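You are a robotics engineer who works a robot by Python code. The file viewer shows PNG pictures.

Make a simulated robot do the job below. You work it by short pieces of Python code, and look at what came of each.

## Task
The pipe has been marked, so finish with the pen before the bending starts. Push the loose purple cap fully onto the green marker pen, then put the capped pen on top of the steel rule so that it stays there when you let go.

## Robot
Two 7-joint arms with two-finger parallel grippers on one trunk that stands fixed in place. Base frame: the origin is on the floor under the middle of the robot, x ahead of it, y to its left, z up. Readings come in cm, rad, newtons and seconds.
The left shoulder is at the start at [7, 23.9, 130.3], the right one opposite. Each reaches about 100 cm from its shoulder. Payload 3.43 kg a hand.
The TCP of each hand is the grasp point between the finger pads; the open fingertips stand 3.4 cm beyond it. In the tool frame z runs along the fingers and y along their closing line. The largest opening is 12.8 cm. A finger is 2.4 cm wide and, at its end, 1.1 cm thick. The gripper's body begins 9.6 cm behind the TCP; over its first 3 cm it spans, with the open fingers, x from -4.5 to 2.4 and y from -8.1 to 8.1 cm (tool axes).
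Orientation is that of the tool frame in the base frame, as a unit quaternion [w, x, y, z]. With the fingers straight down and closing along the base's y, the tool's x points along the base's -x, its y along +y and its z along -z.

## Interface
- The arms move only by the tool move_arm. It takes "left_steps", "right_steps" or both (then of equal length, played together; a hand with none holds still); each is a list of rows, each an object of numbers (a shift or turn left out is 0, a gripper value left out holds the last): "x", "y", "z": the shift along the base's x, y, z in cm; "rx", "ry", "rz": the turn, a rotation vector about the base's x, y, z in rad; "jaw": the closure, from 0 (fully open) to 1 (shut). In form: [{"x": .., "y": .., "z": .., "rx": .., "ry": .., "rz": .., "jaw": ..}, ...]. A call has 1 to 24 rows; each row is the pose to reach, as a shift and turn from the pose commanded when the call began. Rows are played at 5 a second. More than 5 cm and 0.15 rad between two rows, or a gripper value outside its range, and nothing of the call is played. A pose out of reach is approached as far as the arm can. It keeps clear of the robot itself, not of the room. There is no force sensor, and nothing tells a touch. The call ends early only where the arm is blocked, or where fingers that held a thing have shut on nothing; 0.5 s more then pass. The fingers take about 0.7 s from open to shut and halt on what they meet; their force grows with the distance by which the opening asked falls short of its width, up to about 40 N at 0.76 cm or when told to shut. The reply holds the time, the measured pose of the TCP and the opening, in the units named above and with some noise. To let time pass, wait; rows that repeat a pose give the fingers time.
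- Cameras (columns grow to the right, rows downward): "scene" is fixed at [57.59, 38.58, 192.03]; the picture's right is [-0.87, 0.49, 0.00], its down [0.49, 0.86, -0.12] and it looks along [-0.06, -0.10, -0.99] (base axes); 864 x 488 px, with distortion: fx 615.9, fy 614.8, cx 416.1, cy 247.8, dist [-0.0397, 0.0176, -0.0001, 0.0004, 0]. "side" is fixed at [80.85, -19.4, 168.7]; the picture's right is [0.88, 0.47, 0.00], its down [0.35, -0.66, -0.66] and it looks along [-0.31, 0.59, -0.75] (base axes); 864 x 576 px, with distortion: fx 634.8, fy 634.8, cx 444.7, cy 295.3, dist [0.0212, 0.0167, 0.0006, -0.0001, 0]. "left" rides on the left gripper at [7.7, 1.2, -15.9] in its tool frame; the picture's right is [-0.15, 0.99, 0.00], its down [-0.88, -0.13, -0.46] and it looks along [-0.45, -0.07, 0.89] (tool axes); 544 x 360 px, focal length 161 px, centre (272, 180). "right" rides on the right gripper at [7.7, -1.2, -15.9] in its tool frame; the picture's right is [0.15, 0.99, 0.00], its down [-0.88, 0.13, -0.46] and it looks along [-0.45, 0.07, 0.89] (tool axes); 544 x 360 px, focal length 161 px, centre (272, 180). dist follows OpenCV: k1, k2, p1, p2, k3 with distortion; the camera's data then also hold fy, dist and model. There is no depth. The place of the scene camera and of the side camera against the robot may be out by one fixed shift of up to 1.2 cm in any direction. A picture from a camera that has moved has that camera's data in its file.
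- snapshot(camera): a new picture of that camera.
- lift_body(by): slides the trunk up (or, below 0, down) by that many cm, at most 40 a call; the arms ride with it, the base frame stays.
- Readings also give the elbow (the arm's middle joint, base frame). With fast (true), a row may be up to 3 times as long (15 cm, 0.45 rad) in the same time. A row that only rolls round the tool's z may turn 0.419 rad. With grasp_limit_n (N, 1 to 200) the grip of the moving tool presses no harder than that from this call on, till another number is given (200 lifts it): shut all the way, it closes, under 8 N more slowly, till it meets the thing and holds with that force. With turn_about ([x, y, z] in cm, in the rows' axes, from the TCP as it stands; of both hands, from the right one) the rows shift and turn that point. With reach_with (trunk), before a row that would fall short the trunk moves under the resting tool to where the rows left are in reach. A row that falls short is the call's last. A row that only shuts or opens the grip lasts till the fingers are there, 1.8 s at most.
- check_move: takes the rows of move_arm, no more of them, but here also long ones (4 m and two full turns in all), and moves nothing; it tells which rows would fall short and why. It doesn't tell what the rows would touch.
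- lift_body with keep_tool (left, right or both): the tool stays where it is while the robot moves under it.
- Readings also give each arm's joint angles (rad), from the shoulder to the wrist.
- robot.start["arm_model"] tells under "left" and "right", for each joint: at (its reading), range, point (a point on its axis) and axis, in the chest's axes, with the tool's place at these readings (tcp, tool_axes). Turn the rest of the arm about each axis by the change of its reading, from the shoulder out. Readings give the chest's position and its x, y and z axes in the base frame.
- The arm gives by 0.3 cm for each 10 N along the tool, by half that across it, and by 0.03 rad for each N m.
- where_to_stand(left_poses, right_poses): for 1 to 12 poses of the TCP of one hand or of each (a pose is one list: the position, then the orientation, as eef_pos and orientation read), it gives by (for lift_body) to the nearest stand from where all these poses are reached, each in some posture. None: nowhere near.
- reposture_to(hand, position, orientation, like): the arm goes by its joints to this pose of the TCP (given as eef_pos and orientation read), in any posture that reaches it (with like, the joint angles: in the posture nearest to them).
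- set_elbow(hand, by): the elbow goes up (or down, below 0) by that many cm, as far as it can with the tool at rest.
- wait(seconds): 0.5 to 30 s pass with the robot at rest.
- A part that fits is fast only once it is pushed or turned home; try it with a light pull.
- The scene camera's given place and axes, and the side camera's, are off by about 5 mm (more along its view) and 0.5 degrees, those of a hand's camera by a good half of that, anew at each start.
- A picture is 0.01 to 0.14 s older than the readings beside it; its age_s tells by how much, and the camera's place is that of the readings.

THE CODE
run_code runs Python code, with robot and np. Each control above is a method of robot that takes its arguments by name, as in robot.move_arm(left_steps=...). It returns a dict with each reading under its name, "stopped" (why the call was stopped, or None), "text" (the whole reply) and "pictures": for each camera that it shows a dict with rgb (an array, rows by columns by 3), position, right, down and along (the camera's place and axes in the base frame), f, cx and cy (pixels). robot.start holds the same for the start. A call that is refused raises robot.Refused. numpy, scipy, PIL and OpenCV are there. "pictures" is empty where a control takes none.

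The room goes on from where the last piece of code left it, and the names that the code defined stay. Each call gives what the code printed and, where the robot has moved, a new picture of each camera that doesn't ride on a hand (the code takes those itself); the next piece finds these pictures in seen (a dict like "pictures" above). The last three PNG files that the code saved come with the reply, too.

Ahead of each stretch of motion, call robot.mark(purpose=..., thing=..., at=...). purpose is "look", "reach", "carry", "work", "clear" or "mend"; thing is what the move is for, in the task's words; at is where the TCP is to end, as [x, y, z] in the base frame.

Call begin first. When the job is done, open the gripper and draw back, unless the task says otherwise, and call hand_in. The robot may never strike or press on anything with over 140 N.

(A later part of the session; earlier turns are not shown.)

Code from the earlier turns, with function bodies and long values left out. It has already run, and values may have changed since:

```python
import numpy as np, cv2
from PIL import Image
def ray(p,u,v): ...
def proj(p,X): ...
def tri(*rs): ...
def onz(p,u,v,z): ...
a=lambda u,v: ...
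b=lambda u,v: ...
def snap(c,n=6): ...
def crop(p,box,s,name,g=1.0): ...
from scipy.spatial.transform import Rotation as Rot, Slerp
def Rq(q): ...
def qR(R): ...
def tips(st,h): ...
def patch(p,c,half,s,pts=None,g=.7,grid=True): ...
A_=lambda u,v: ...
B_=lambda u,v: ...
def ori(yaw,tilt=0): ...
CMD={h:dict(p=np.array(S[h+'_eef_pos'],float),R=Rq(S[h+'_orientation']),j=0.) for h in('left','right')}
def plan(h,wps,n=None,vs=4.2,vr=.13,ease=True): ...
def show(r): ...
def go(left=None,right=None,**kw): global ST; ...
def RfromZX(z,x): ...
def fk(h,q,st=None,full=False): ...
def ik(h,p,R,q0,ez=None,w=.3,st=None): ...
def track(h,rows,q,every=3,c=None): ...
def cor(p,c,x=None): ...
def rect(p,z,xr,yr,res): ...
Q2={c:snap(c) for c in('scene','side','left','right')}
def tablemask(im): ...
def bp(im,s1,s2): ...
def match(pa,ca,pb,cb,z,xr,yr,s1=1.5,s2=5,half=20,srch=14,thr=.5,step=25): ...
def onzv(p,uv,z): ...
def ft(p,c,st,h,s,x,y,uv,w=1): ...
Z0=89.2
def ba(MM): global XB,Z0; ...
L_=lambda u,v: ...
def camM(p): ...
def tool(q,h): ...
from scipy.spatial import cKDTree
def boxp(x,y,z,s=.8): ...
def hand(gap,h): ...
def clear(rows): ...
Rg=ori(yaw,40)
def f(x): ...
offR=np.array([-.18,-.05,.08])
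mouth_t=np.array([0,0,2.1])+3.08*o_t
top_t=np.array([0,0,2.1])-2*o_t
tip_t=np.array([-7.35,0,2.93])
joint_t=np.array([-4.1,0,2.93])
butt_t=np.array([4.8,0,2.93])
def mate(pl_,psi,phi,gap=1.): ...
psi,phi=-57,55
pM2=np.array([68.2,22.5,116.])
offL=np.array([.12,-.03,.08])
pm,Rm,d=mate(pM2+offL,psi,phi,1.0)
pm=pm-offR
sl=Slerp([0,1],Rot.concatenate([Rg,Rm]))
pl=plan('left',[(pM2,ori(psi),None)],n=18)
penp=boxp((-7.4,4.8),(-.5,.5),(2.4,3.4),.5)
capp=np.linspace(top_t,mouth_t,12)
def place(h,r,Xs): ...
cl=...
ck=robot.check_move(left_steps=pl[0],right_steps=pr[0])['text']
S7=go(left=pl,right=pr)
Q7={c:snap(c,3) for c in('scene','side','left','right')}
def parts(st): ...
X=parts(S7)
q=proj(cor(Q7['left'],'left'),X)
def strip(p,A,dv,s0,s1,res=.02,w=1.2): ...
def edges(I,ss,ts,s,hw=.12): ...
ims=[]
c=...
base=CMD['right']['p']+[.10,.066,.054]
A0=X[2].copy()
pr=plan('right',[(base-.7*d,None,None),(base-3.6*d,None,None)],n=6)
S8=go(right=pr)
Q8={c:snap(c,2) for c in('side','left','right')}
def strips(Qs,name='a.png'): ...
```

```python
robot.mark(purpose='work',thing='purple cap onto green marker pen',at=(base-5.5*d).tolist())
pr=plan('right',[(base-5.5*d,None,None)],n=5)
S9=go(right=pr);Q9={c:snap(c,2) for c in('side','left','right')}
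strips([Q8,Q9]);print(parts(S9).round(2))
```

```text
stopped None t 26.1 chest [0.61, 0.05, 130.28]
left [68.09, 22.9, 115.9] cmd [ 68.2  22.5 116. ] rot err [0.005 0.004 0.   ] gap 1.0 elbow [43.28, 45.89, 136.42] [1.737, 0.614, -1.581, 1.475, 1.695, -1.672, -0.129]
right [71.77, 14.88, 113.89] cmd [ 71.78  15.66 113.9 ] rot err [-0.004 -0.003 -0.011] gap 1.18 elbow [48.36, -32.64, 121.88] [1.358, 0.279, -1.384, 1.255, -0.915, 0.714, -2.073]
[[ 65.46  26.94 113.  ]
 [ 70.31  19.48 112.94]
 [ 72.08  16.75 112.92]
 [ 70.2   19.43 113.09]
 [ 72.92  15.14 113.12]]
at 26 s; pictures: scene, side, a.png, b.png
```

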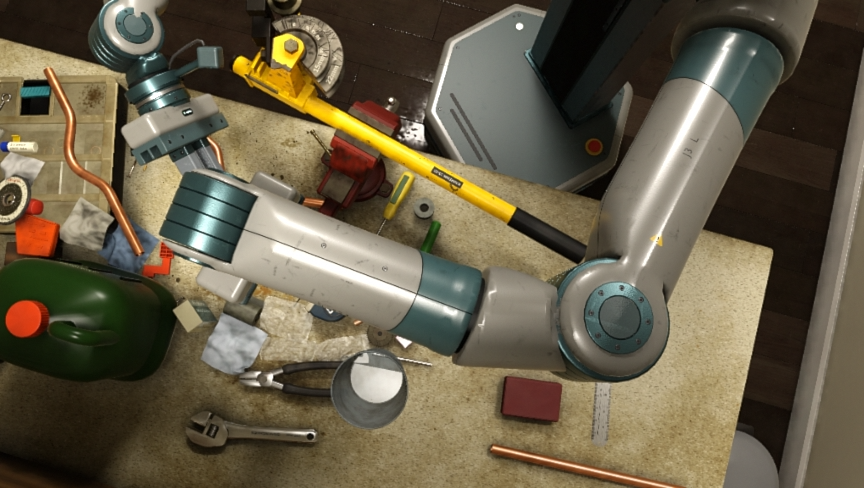

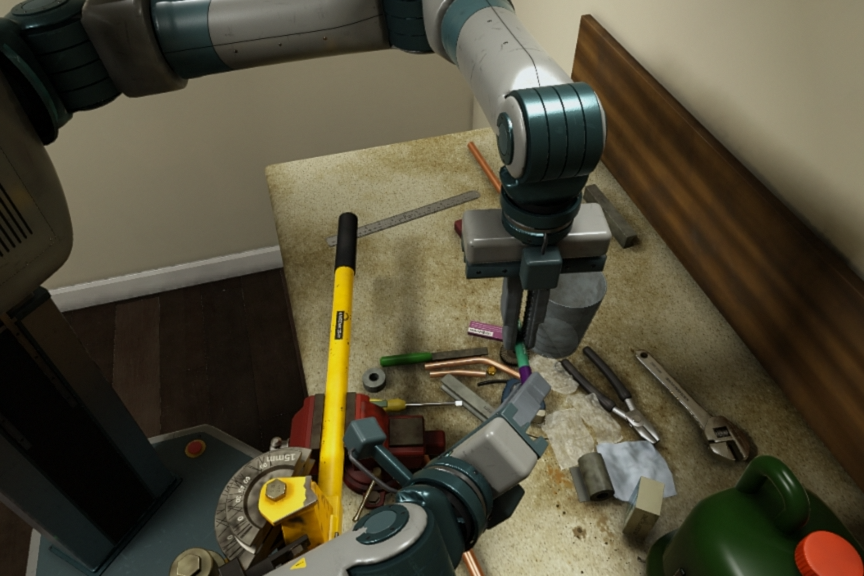

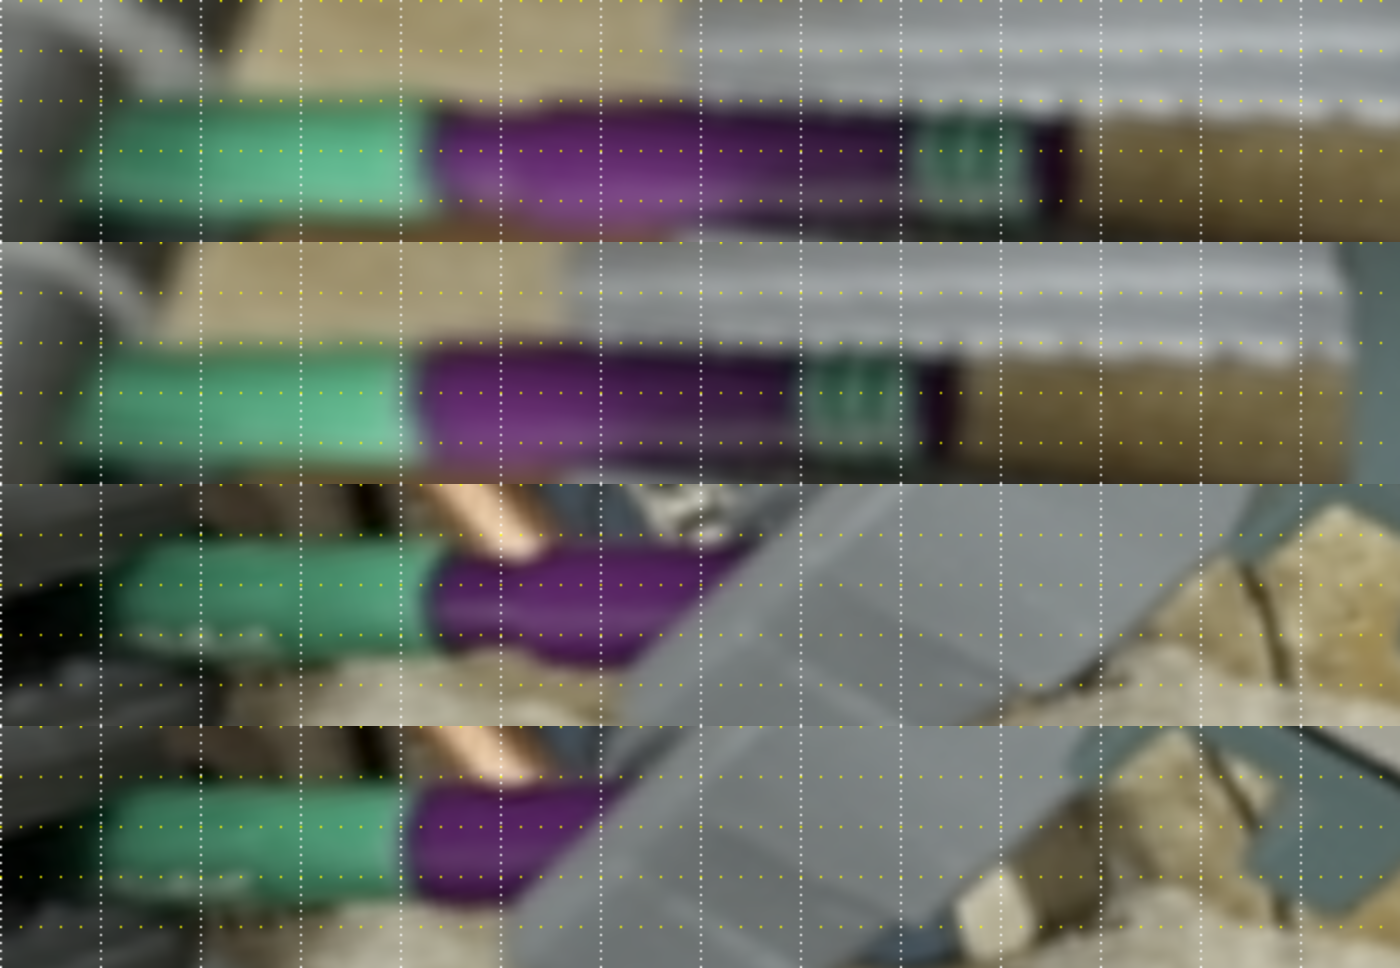

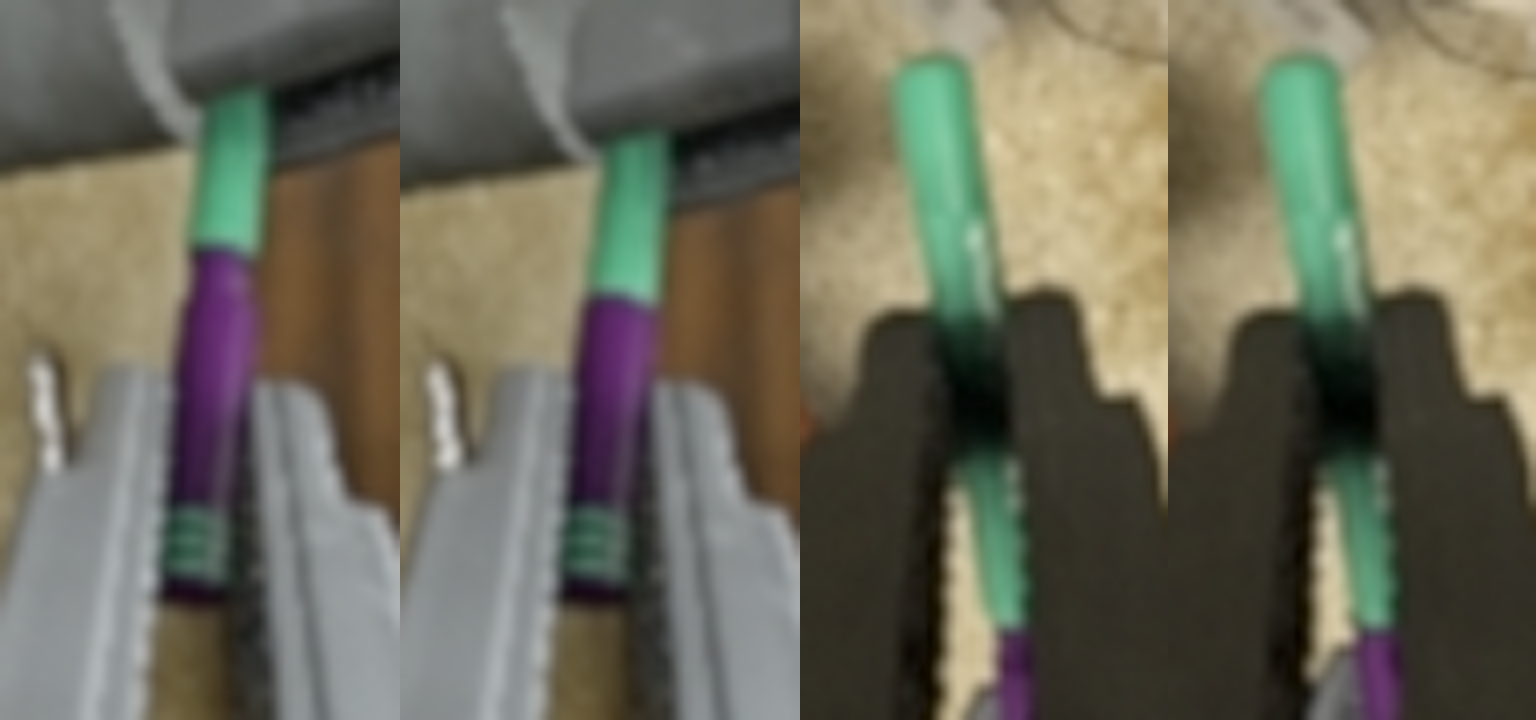

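```python
robot.mark(purpose='work',thing='purple cap (light pull to check the fit)',at=(base-4.28*d).tolist())
pr=plan('right',[(base-4.28*d,None,None)],n=4)
S10=go(right=pr);Q10={c:snap(c,2) for c in('side','left','right')}
strips([Q9,Q10]);print(parts(S10).round(2))
def edgepos(q,c,p0,p1):
    t=np.linspace(0,1,400);o=[]
    for dx in(-1.5,0,1.5):
        u=(p0[0]+dx+(p1[0]-p0[0])*t).astype(np.float32);v=(p0[1]+(p1[1]-p0[1])*t).astype(np.float32)
        g=cv2.remap(np.asarray(q[c]['rgb'],np.float32),u[None],v[None],cv2.INTER_CUBIC)[0][:,1]
        mid=(g[:60].mean()+g[-60:].mean())/2;o.append(v[np.argmax(g<mid)])
    return round(float(np.mean(o)),2)
for n_,q in(('7',Q7),('8',Q8),('9',Q9),('10',Q10)):print(n_,edgepos(q,'right',(273.5,136),(272,152)),edgepos(q,'side',(522,360),(525,374)))
```

```text
stopped None t 27.2 chest [0.61, 0.04, 130.28]
left [68.23, 22.5, 116.05] cmd [ 68.2  22.5 116. ] rot err [-0.005 -0.002  0.   ] gap 1.0 elbow [43.33, 45.75, 136.12] [1.735, 0.613, -1.578, 1.475, 1.695, -1.663, -0.127]
right [72.12, 14.51, 114.15] cmd [ 72.44  14.64 113.9 ] rot err [0.001 0.    0.   ] gap 1.18 elbow [48.25, -32.52, 121.85] [1.353, 0.278, -1.368, 1.236, -0.902, 0.744, -2.098]
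[[ 65.62  26.51 113.09]
 [ 70.47  19.05 113.14]
 [ 72.24  16.32 113.16]
 [ 70.49  19.05 113.38]
 [ 73.26  14.79 113.38]]
7 143.94 367.59
8 140.34 367.22
9 146.6 365.52
10 146.63 367.88
at 27 s; pictures: scene, side, a.png, b.png
```

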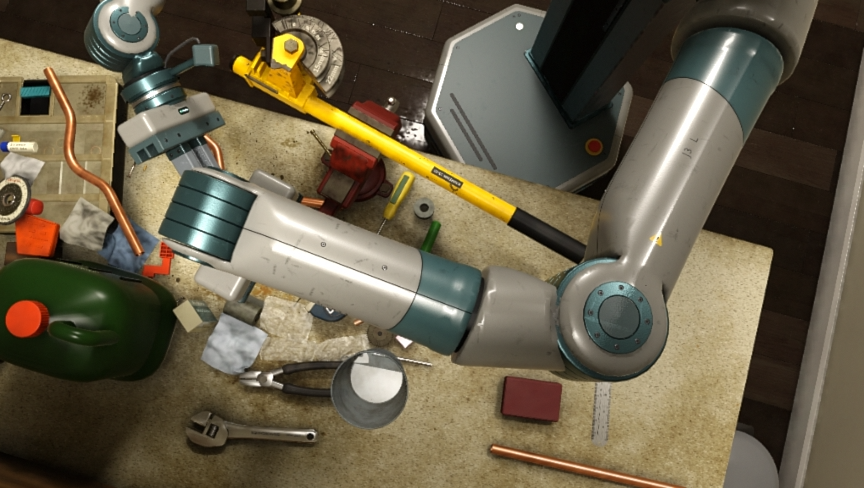

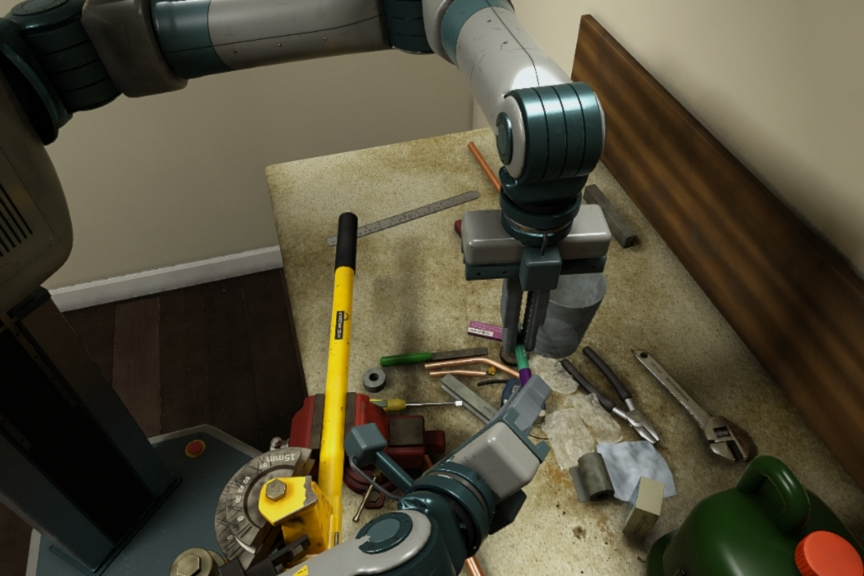

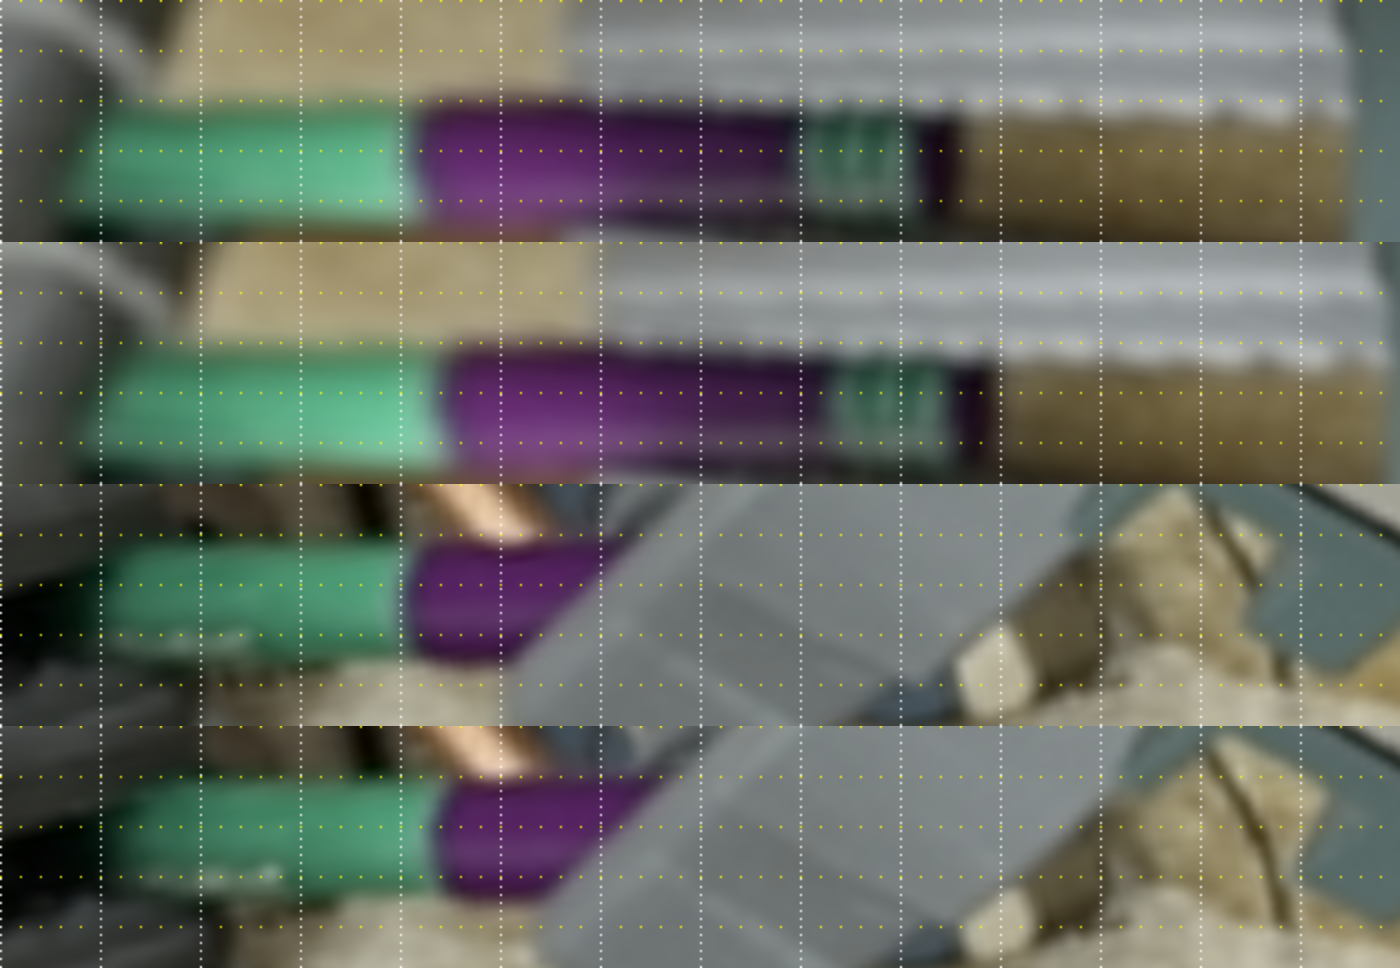

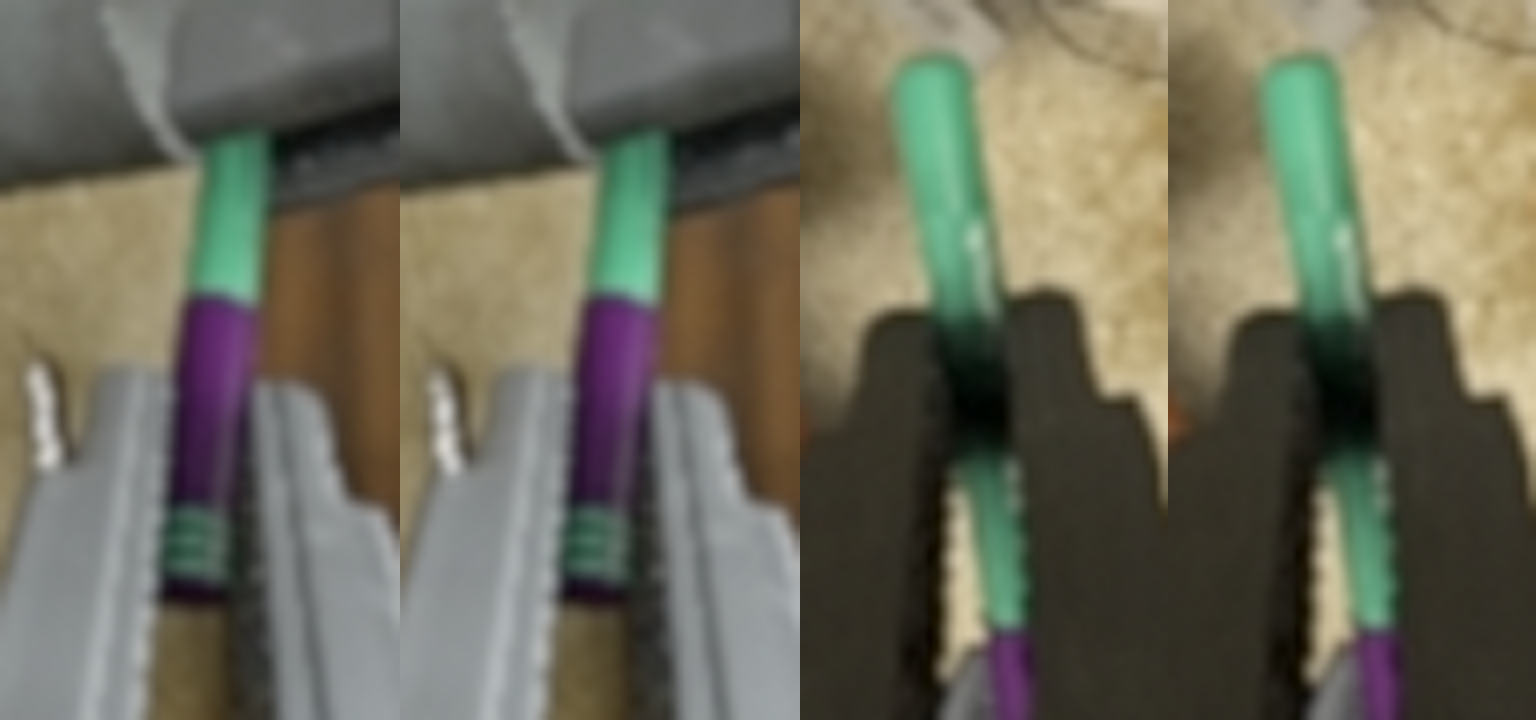

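```python
def e1(q,u):
    v=np.linspace(141,152,300).astype(np.float32);g=cv2.remap(np.asarray(q['right']['rgb'],np.float32),np.full((1,300),u,np.float32),v[None],cv2.INTER_CUBIC)[0][:,1]
    return round(float(v[np.argmax(g<(g[:50].mean()+g[-50:].mean())/2)]),2)
gaps=[(e1(Q7,u),e1(Q10,u)) for u in(269.5,270.5,271.5)];print('mouth row before / green edge now',gaps)
assert np.mean([x-y for x,y in gaps])<.3
c=CMD['right']['p'];zt=Rm.apply([0,0,1]);back=c-11*zt+[0,0,1]
robot.mark(purpose='clear',thing='purple cap',at=back.tolist())
rows,end=plan('right',[(c-4*zt,None,None),(back,None,None)],n=5)
rows=[dict(jaw=.68)]+[dict(r,jaw=.68) for r in rows];end['j']=.68
S11=go(right=(rows,end));Q11={c:snap(c,2) for c in('scene','side','left','right')}
strips([Q10,Q11])
q=proj(cor(Q11['side'],'side'),A0-3*d)[0];q2=proj(cor(Q11['right'],'right'),A0-4*d)[0]
Image.fromarray(np.hstack([patch(Q11['side'],q,50,7),patch(Q11['right'],q2,50,7)])).save('b.png')
Image.fromarray(np.clip(np.hstack([rect(cor(p,c),Z0+.1,(19,45),(41,74),.05) for p,c in((Q2['scene'],'scene'),(Q11['side'],'side'))]),0,255).astype(np.uint8)).save('c.png')
```

```text
mouth row before / green edge now [(146.08, 146.26), (145.97, 146.22), (145.89, 146.19)]
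stopped None t 29.9 chest [0.71, 0.1, 130.29]
left [68.23, 22.45, 116.06] cmd [ 68.2  22.5 116. ] rot err [-0.002  0.001  0.   ] gap 1.0 elbow [43.33, 45.75, 136.12] [1.733, 0.613, -1.58, 1.475, 1.695, -1.665, -0.129]
right [72.03, 4.07, 119.17] cmd [ 72.17   4.42 118.95] rot err [0.002 0.002 0.001] gap 4.1 elbow [46.01, -40.71, 124.31] [1.401, 0.473, -1.325, 1.346, -0.834, 0.855, -2.098]
at 30 s; pictures: scene, side, a.png, b.png, c.png
```

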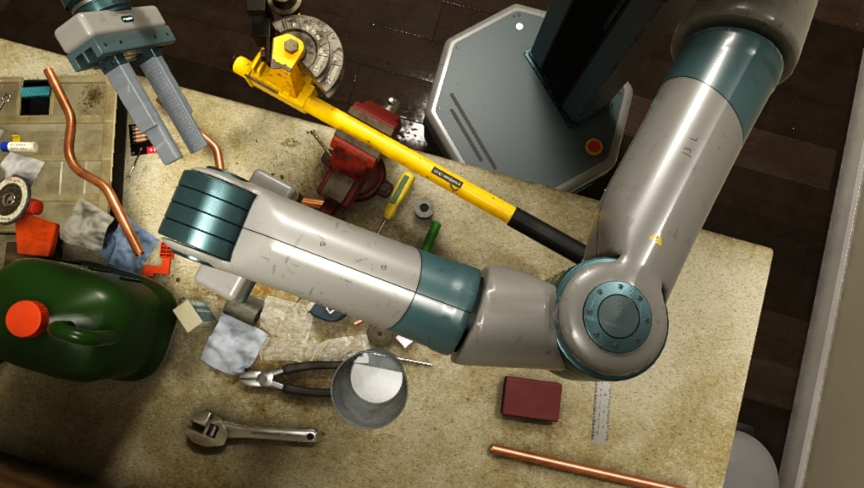

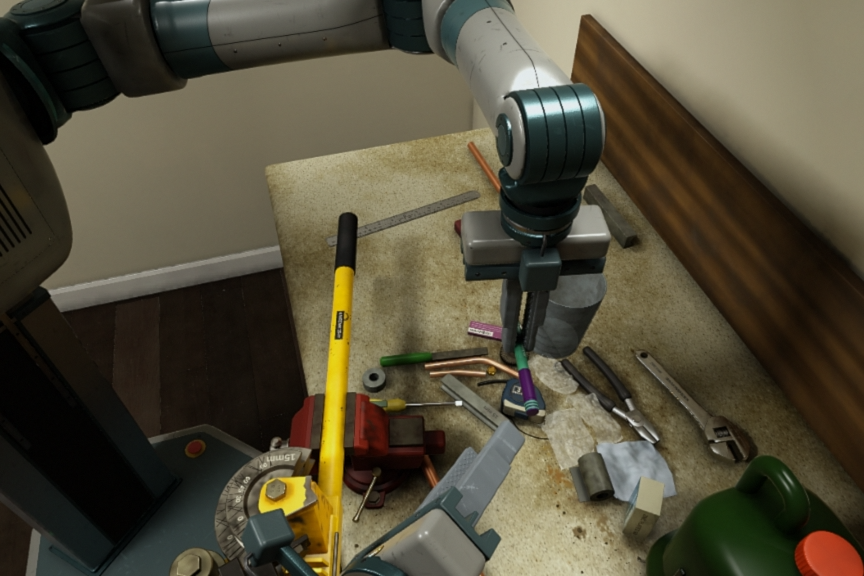

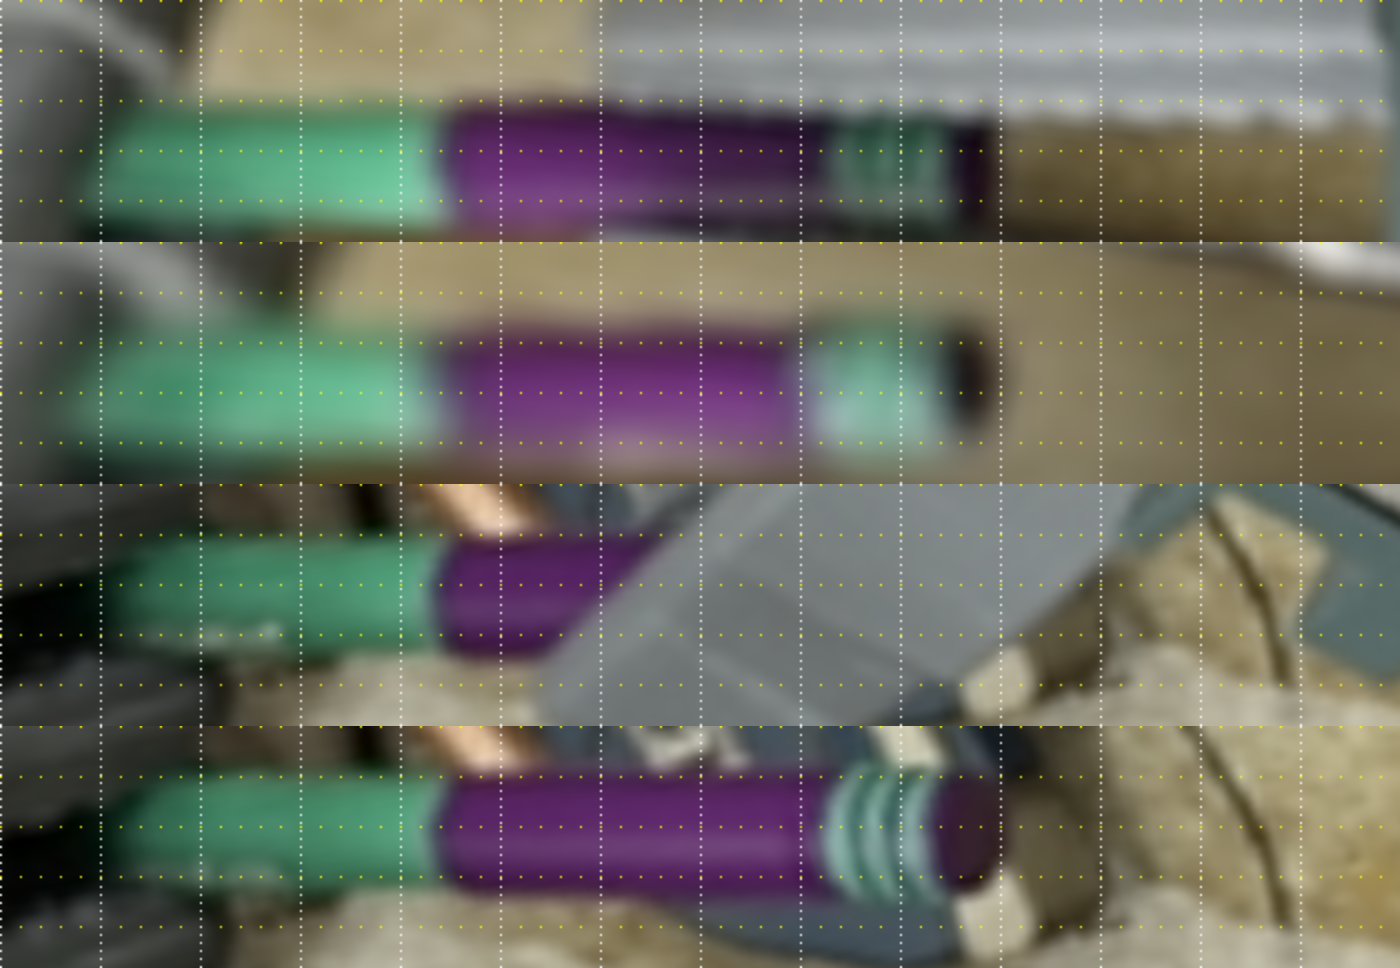

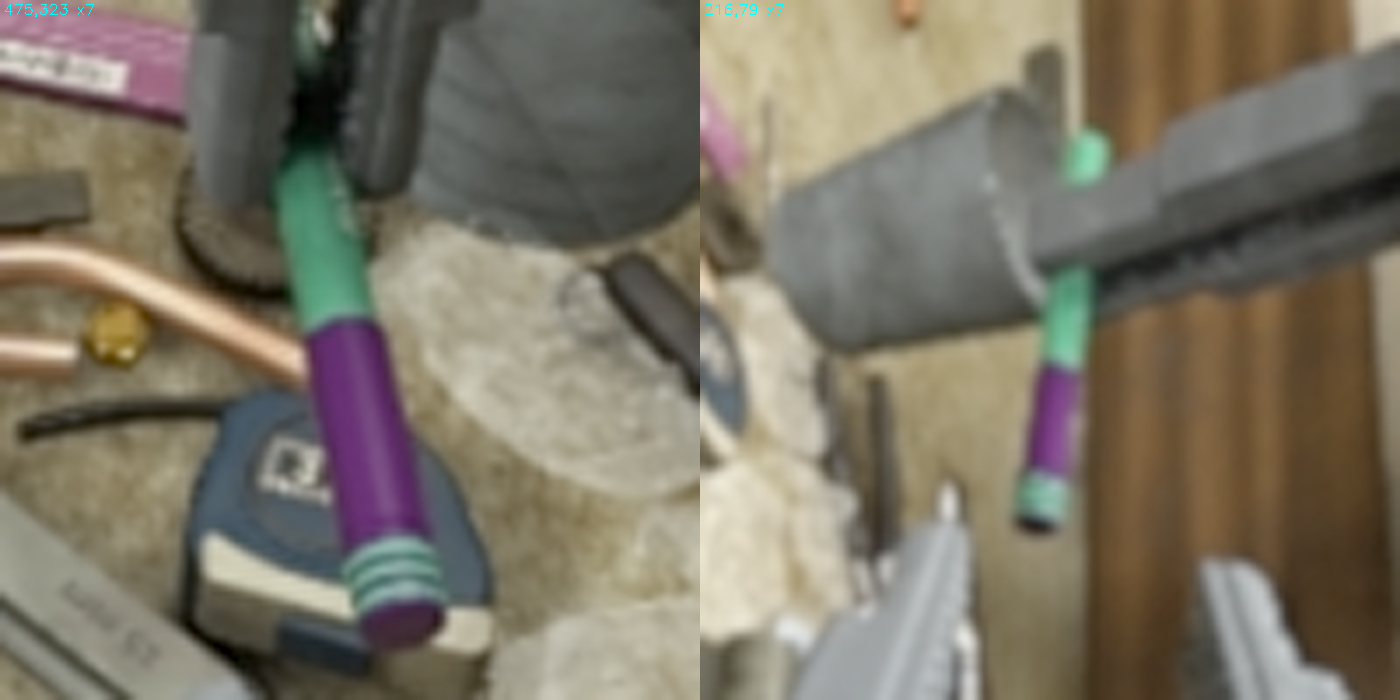

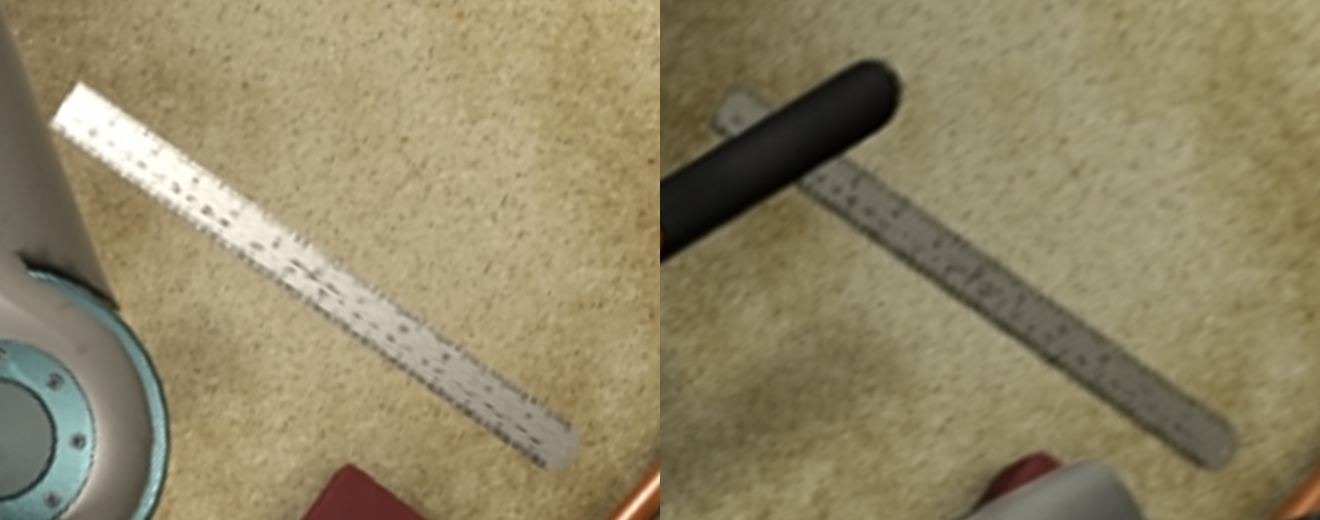

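```python
RC=np.array([32.9,56.8,Z0+.12]);dr=np.array([np.cos(np.radians(54.9)),np.sin(np.radians(54.9)),0]);nr=np.array([-dr[1],dr[0],0])
def rstrip(p,z,s0=-17,s1=17,w=3,res=.025):
    ss=np.arange(s0,s1,res);ts=np.arange(-w,w+1e-6,res)
    Xs=np.r_[RC[:2],z]+ss[None,:,None]*dr+ts[:,None,None]*nr
    uv=proj(p,Xs.reshape(-1,3)).reshape(len(ts),len(ss),2).astype(np.float32)
    return cv2.remap(np.asarray(p['rgb'],np.float32),uv[...,0],uv[...,1],cv2.INTER_CUBIC),ss,ts
I,ss,ts=rstrip(cor(Q2['scene'],'scene'),RC[2])
for s in(-12,-8,-4,0,4,8,12):
    m=I[:,np.abs(ss-s)<2,2].mean(1);mid=(m[np.abs(ts)<.8].mean()+m[np.abs(ts)>2].mean())/2;k=np.where((m>mid)&(np.abs(ts)<1.8))[0]
    print(s,ts[k[0]].round(2),ts[k[-1]].round(2))
pP=np.r_[RC[:2]-.5*dr[:2],93.65]
pl=plan('left',[([50,40,114],ori(-2),None),([36,53.5,105],ori(45),None),(pP+[0,0,2.2]-offL,ori(54.9),None)])
print(len(pl[0]),robot.check_move(left_steps=pl[0])['text']);track('left',pl[0],np.array(S11['left_joint angles']),2)
```

```text
-12 -1.3 1.22
-8 -1.18 1.22
-4 -1.03 1.17
0 -1.0 1.1
4 -0.95 1.02
8 -0.9 1.02
12 -0.88 1.05
21 every row is in reach
0 [ 67.9  22.8 116. ] [ 1.73  0.62 -1.58  1.47  1.69 -1.66 -0.12] 0.0 el [ 44.  46. 136.] wr [ 68.  23. 140.]
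2 [ 65.5  25.1 116. ] [ 1.74  0.7  -1.58  1.57  1.7  -1.66  0.02] 0.0 el [ 42.  49. 136.] wr [ 66.  25. 140.]
4 [ 61.1  29.3 115.7] [ 1.75  0.84 -1.59  1.74  1.71 -1.66  0.27] 0.0 el [ 38.  54. 136.] wr [ 61.  29. 139.]
6 [ 56.4  33.9 115.1] [ 1.76  1.   -1.6   1.88  1.71 -1.66  0.51] 0.0 el [ 33.  58. 135.] wr [ 56.  34. 139.]
8 [ 51.8  38.3 114.3] [ 1.77  1.15 -1.61  2.    1.71 -1.66  0.73] 0.0 el [ 27.  62. 134.] wr [ 52.  38. 138.]
10 [ 47.2  42.7 113.2] [ 1.78  1.3  -1.62  2.09  1.69 -1.67  0.91] 0.0 el [ 21.  64. 133.] wr [ 47.  43. 137.]
12 [ 42.6  47.2 111. ] [ 1.76  1.47 -1.64  2.16  1.65 -1.65  1.06] 0.0 el [ 15.  66. 132.] wr [ 43.  47. 135.]
14 [ 38.4  51.3 107.7] [ 1.72  1.62 -1.68  2.19  1.59 -1.6   1.19] 0.0 el [  8.  67. 130.] wr [ 38.  51. 131.]
16 [ 35.   54.4 103.3] [ 1.66  1.73 -1.76  2.2   1.5  -1.5   1.3 ] 0.0 el [  4.  67. 129.] wr [ 35.  54. 127.]
18 [33.1 56.  97.8] [ 1.6   1.77 -1.87  2.17  1.41 -1.35  1.35] 0.0 el [  2.  66. 129.] wr [ 33.  56. 121.]
20 [32.5 56.4 95.8] [ 1.58  1.77 -1.92  2.16  1.38 -1.29  1.37] 0.0 el [  2.  66. 129.] wr [ 32.  56. 119.]
at 30 s; pictures: scene, side
```

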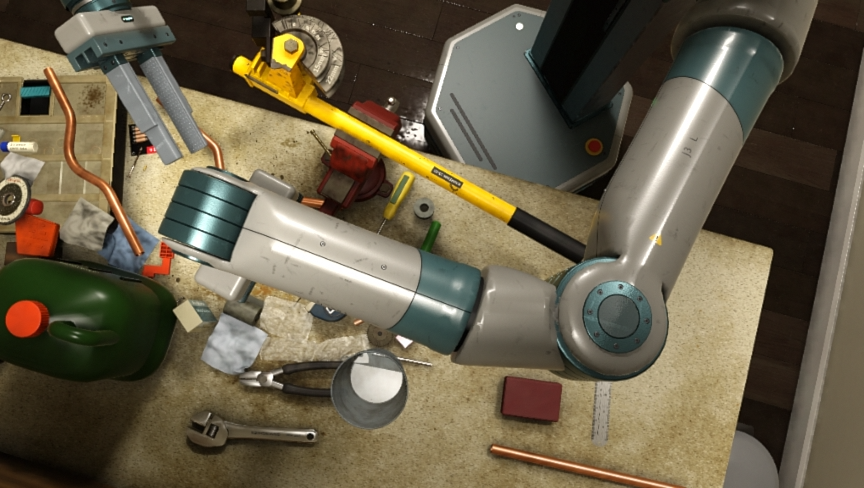

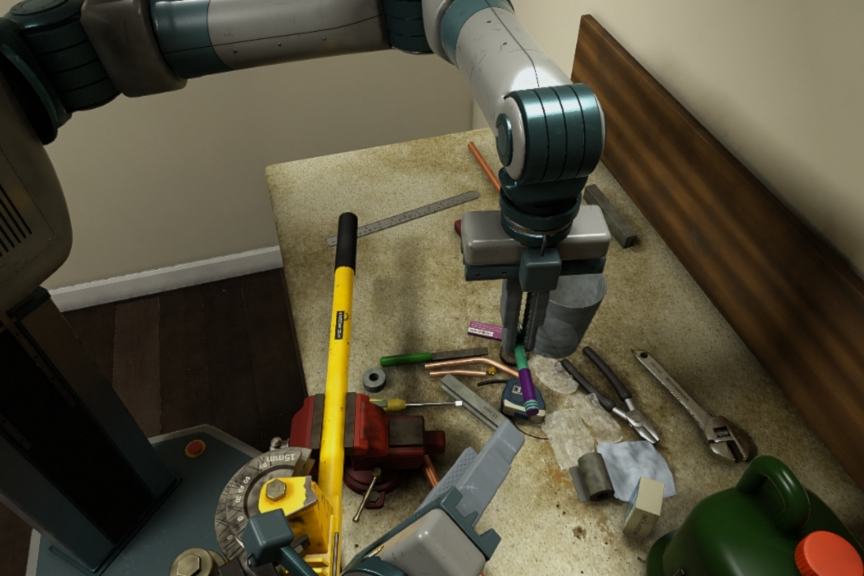

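```python
RC[:2]+=.04*nr[:2];pP=np.r_[RC[:2]+.5*dr[:2],93.65]
pl=plan('left',[([50,40,114],ori(-2),None),([36.5,54.2,105],ori(45),None),(pP+[0,0,2.0]-offL,ori(55.1),None)])
ex=pl[0]+[dict(pl[0][-1],z=pl[0][-1]['z']-2.3),dict(pl[0][-1],z=pl[0][-1]['z']+14)]
ck=robot.check_move(left_steps=ex)['text'];print(ck);assert 'every row' in ck
robot.mark(purpose='carry',thing='capped pen onto the steel rule',at=pP.tolist())
S12=go(left=pl);Q12={c:snap(c,2) for c in('scene','side','left','right')}
crop(Q12['left'],(172,0,372,240),5,'a.png',.8)
Xp=Rq(S12['left_orientation']).apply([butt_t,joint_t,[-9.15,0,2.93]])+S12['left_eef_pos'];r=[]
for c in('side','scene'):
    q=proj(cor(Q12[c],c),Xp);r.append(patch(Q12[c],q.mean(0),50,7,q))
Image.fromarray(np.hstack(r)).save('b.png');print(Xp.round(2),tool(Q12,'left')[0],pP)
```

```text
every row is in reach
stopped None t 34.7 chest [0.46, 0.11, 130.17]
left [33.01, 57.28, 95.52] cmd [33.03 57.26 95.57] rot err [ 0.003  0.004 -0.003] gap 1.0 elbow [1.88, 66.65, 129.5] [1.552, 1.761, -1.89, 2.138, 1.382, -1.286, 1.363]
right [71.94, 4.23, 119.14] cmd [ 72.17   4.42 118.95] rot err [-0.     0.003 -0.   ] gap 4.1 elbow [46.22, -40.72, 124.2] [1.4, 0.471, -1.323, 1.339, -0.833, 0.859, -2.101]
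[[30.24 53.36 92.59]
 [35.36 60.64 92.59]
 [38.26 64.78 92.59]] [32.96758412 57.41589276 95.58747938] [33.15477664 57.23207507 93.65      ]
at 35 s; pictures: scene, side, a.png, b.png
```

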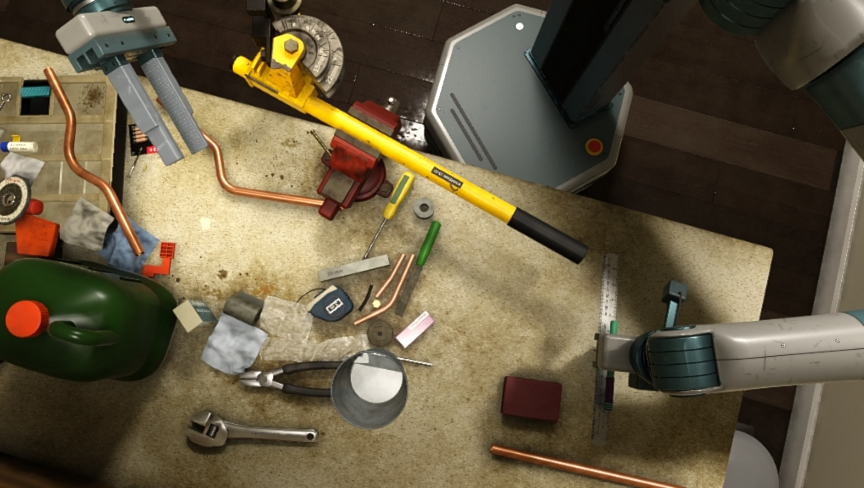

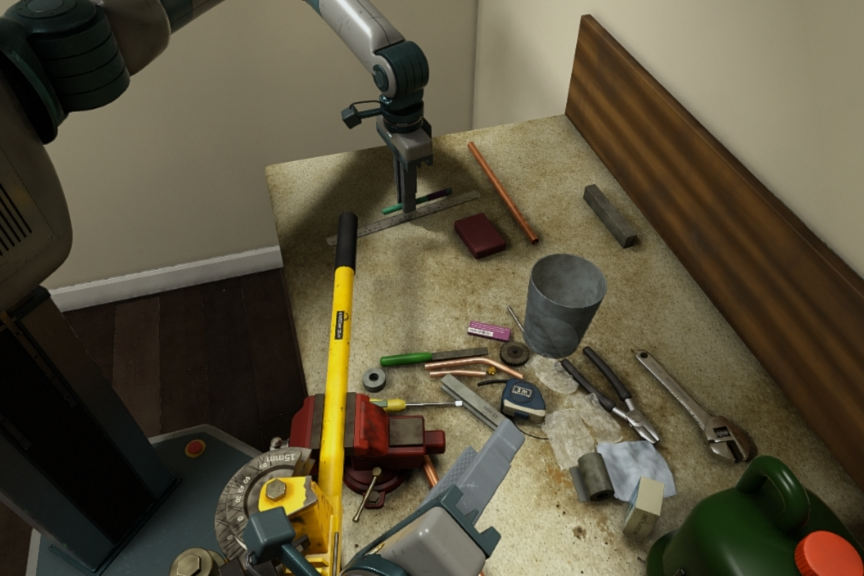

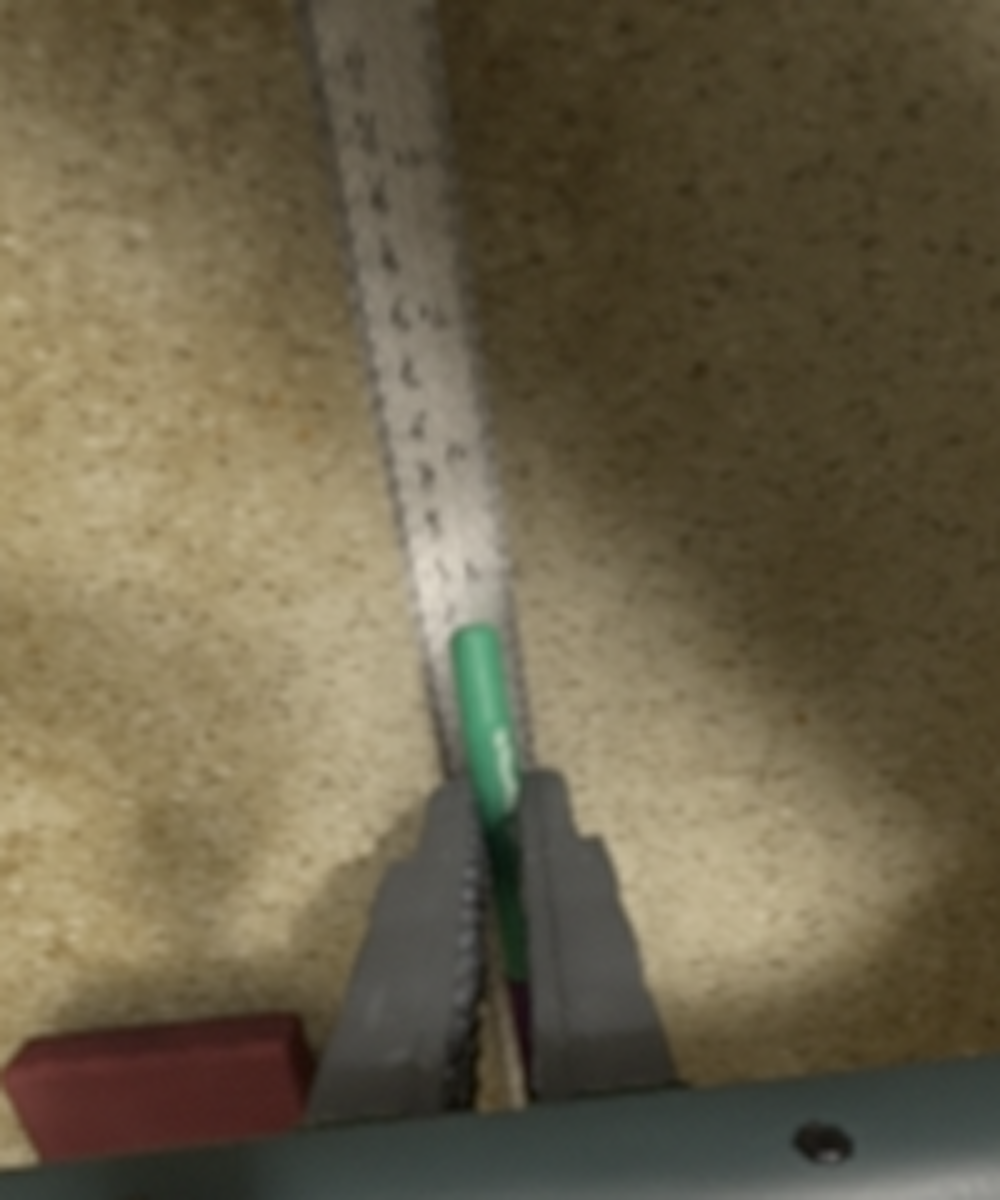

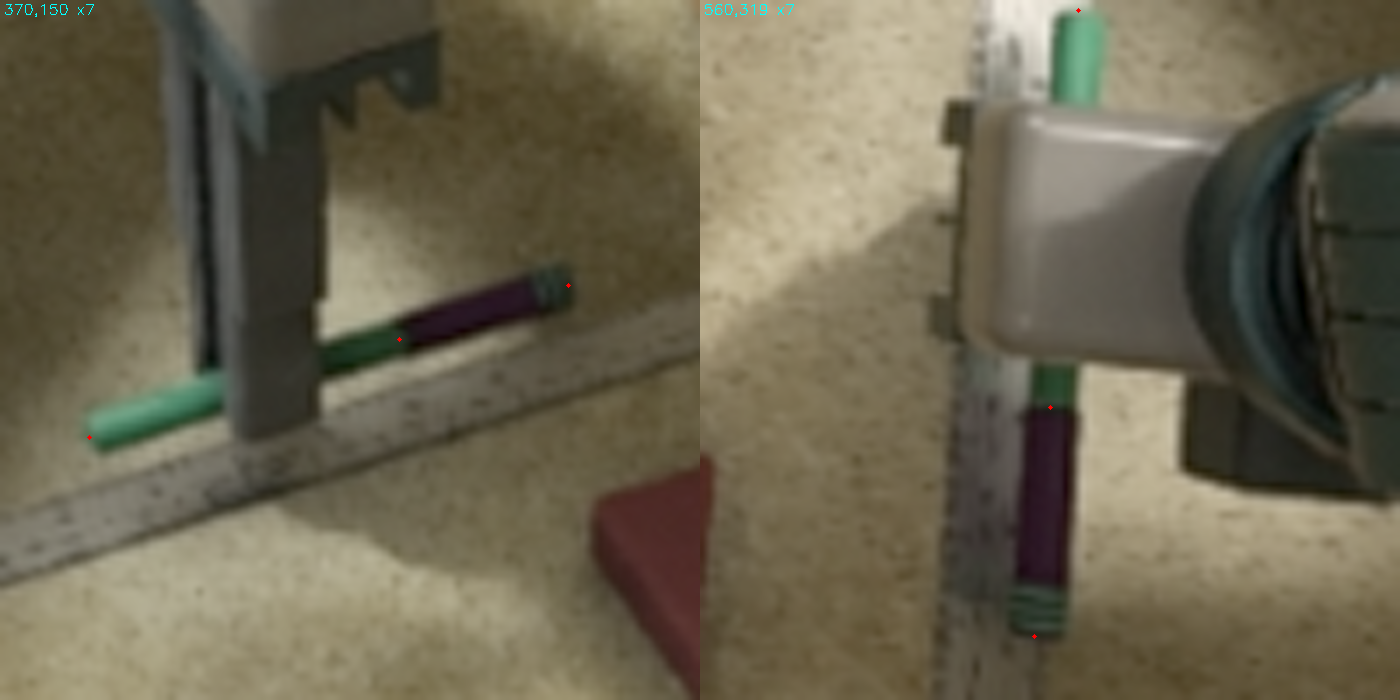

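```python
c=CMD['left']['p'];tg=c-.25*nr+[0,0,-2.0]
robot.mark(purpose='carry',thing='capped pen onto the steel rule',at=tg.tolist())
pl=plan('left',[(c-.25*nr+[0,0,-1.1],None,None),(tg,None,None)],n=5)
S13=go(left=pl);Q13={c:snap(c,2) for c in('scene','side','left')}
def view(q,name):
    r=[];Xr=np.array([RC+s*dr+[0,0,.6] for s in(-4.3,4.6,9.65)])
    for c in('side','scene'):
        u=proj(cor(q[c],c),Xr);r.append(patch(q[c],u.mean(0),55,5,u))
    r.append(crop(q['left'],(222,100,322,210),5,None,.8));Image.fromarray(np.hstack(r)).save(name)
view(Q13,'a.png')
```

```text
stopped None t 36.1 chest [0.44, 0.07, 130.17]
left [33.29, 57.16, 93.56] cmd [33.24 57.12 93.57] rot err [ 0.005  0.003 -0.003] gap 1.0 elbow [2.84, 66.78, 129.17] [1.522, 1.735, -1.923, 2.119, 1.351, -1.229, 1.381]
right [71.92, 4.19, 119.17] cmd [ 72.17   4.42 118.95] rot err [-0.     0.003 -0.   ] gap 4.1 elbow [46.22, -40.72, 124.2] [1.4, 0.471, -1.323, 1.339, -0.833, 0.859, -2.101]
at 36 s; pictures: scene, side, a.png
```

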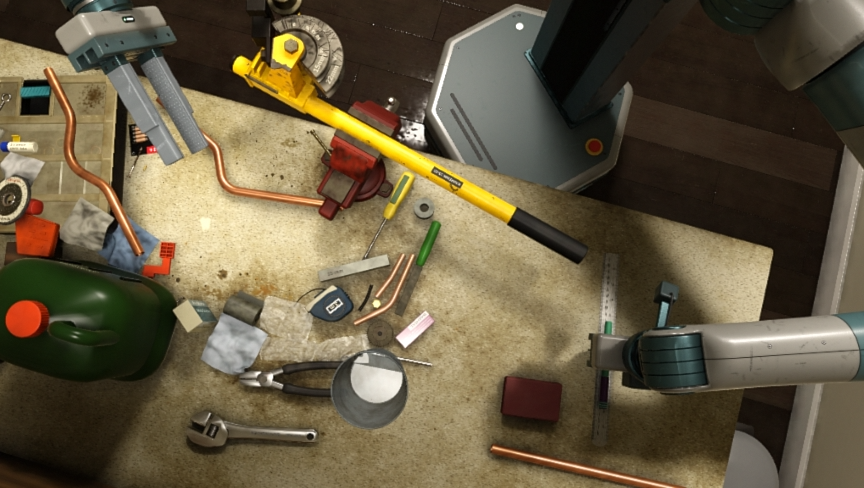

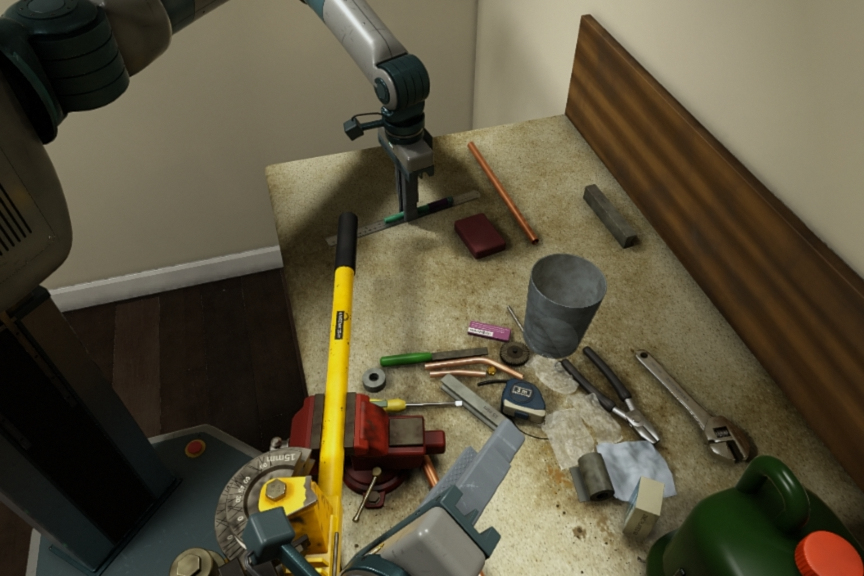

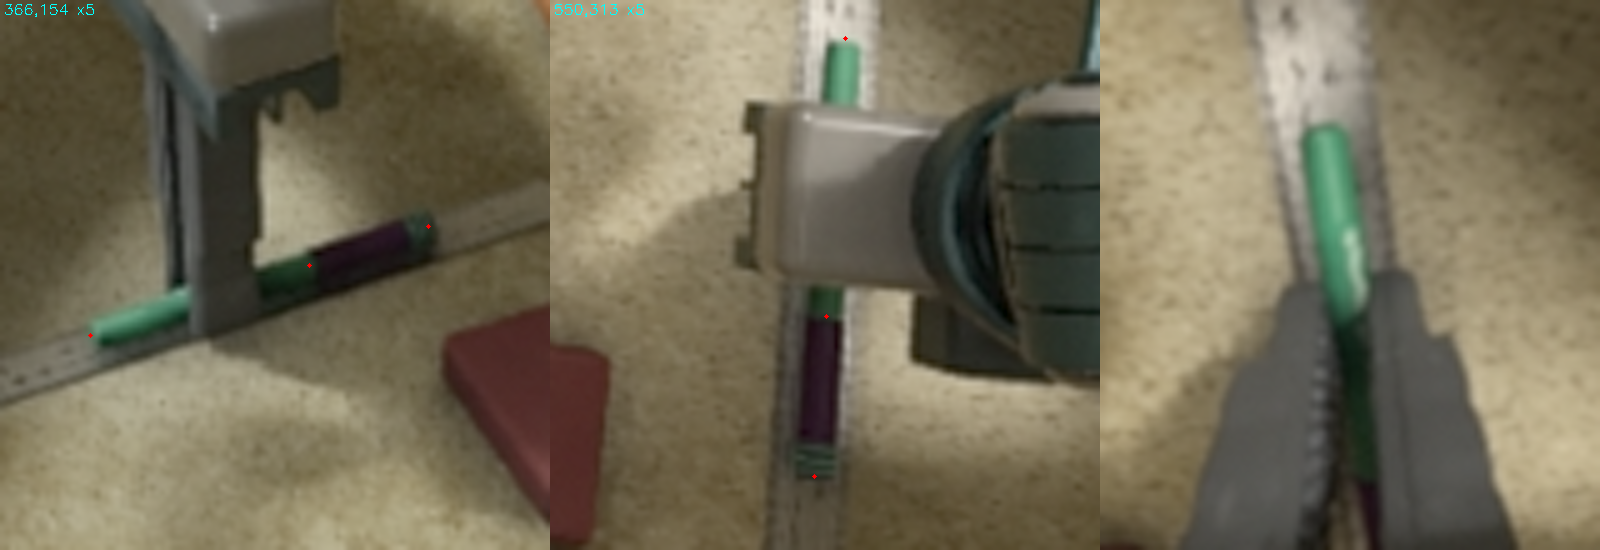

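```python
up=CMD['left']['p']+[0,0,15]
robot.mark(purpose='clear',thing='capped pen on the steel rule',at=up.tolist())
S14=go(left=([dict(jaw=.90),dict(jaw=.85)],dict(CMD['left'],j=.85)));Q14={c:snap(c,2) for c in('scene','side','left')}
view(Q14,'a.png')
```

```text
stopped None t 37.0 chest [0.45, 0.09, 130.17]
left [33.24, 57.15, 93.51] cmd [33.24 57.12 93.57] rot err [-0.003  0.001 -0.001] gap 1.91 elbow [2.76, 66.67, 129.26] [1.52, 1.738, -1.923, 2.114, 1.363, -1.222, 1.37]
right [71.94, 4.2, 119.14] cmd [ 72.17   4.42 118.95] rot err [-0.     0.003 -0.   ] gap 4.1 elbow [46.22, -40.72, 124.2] [1.4, 0.471, -1.323, 1.337, -0.833, 0.859, -2.101]
at 37 s; pictures: scene, side, a.png
```

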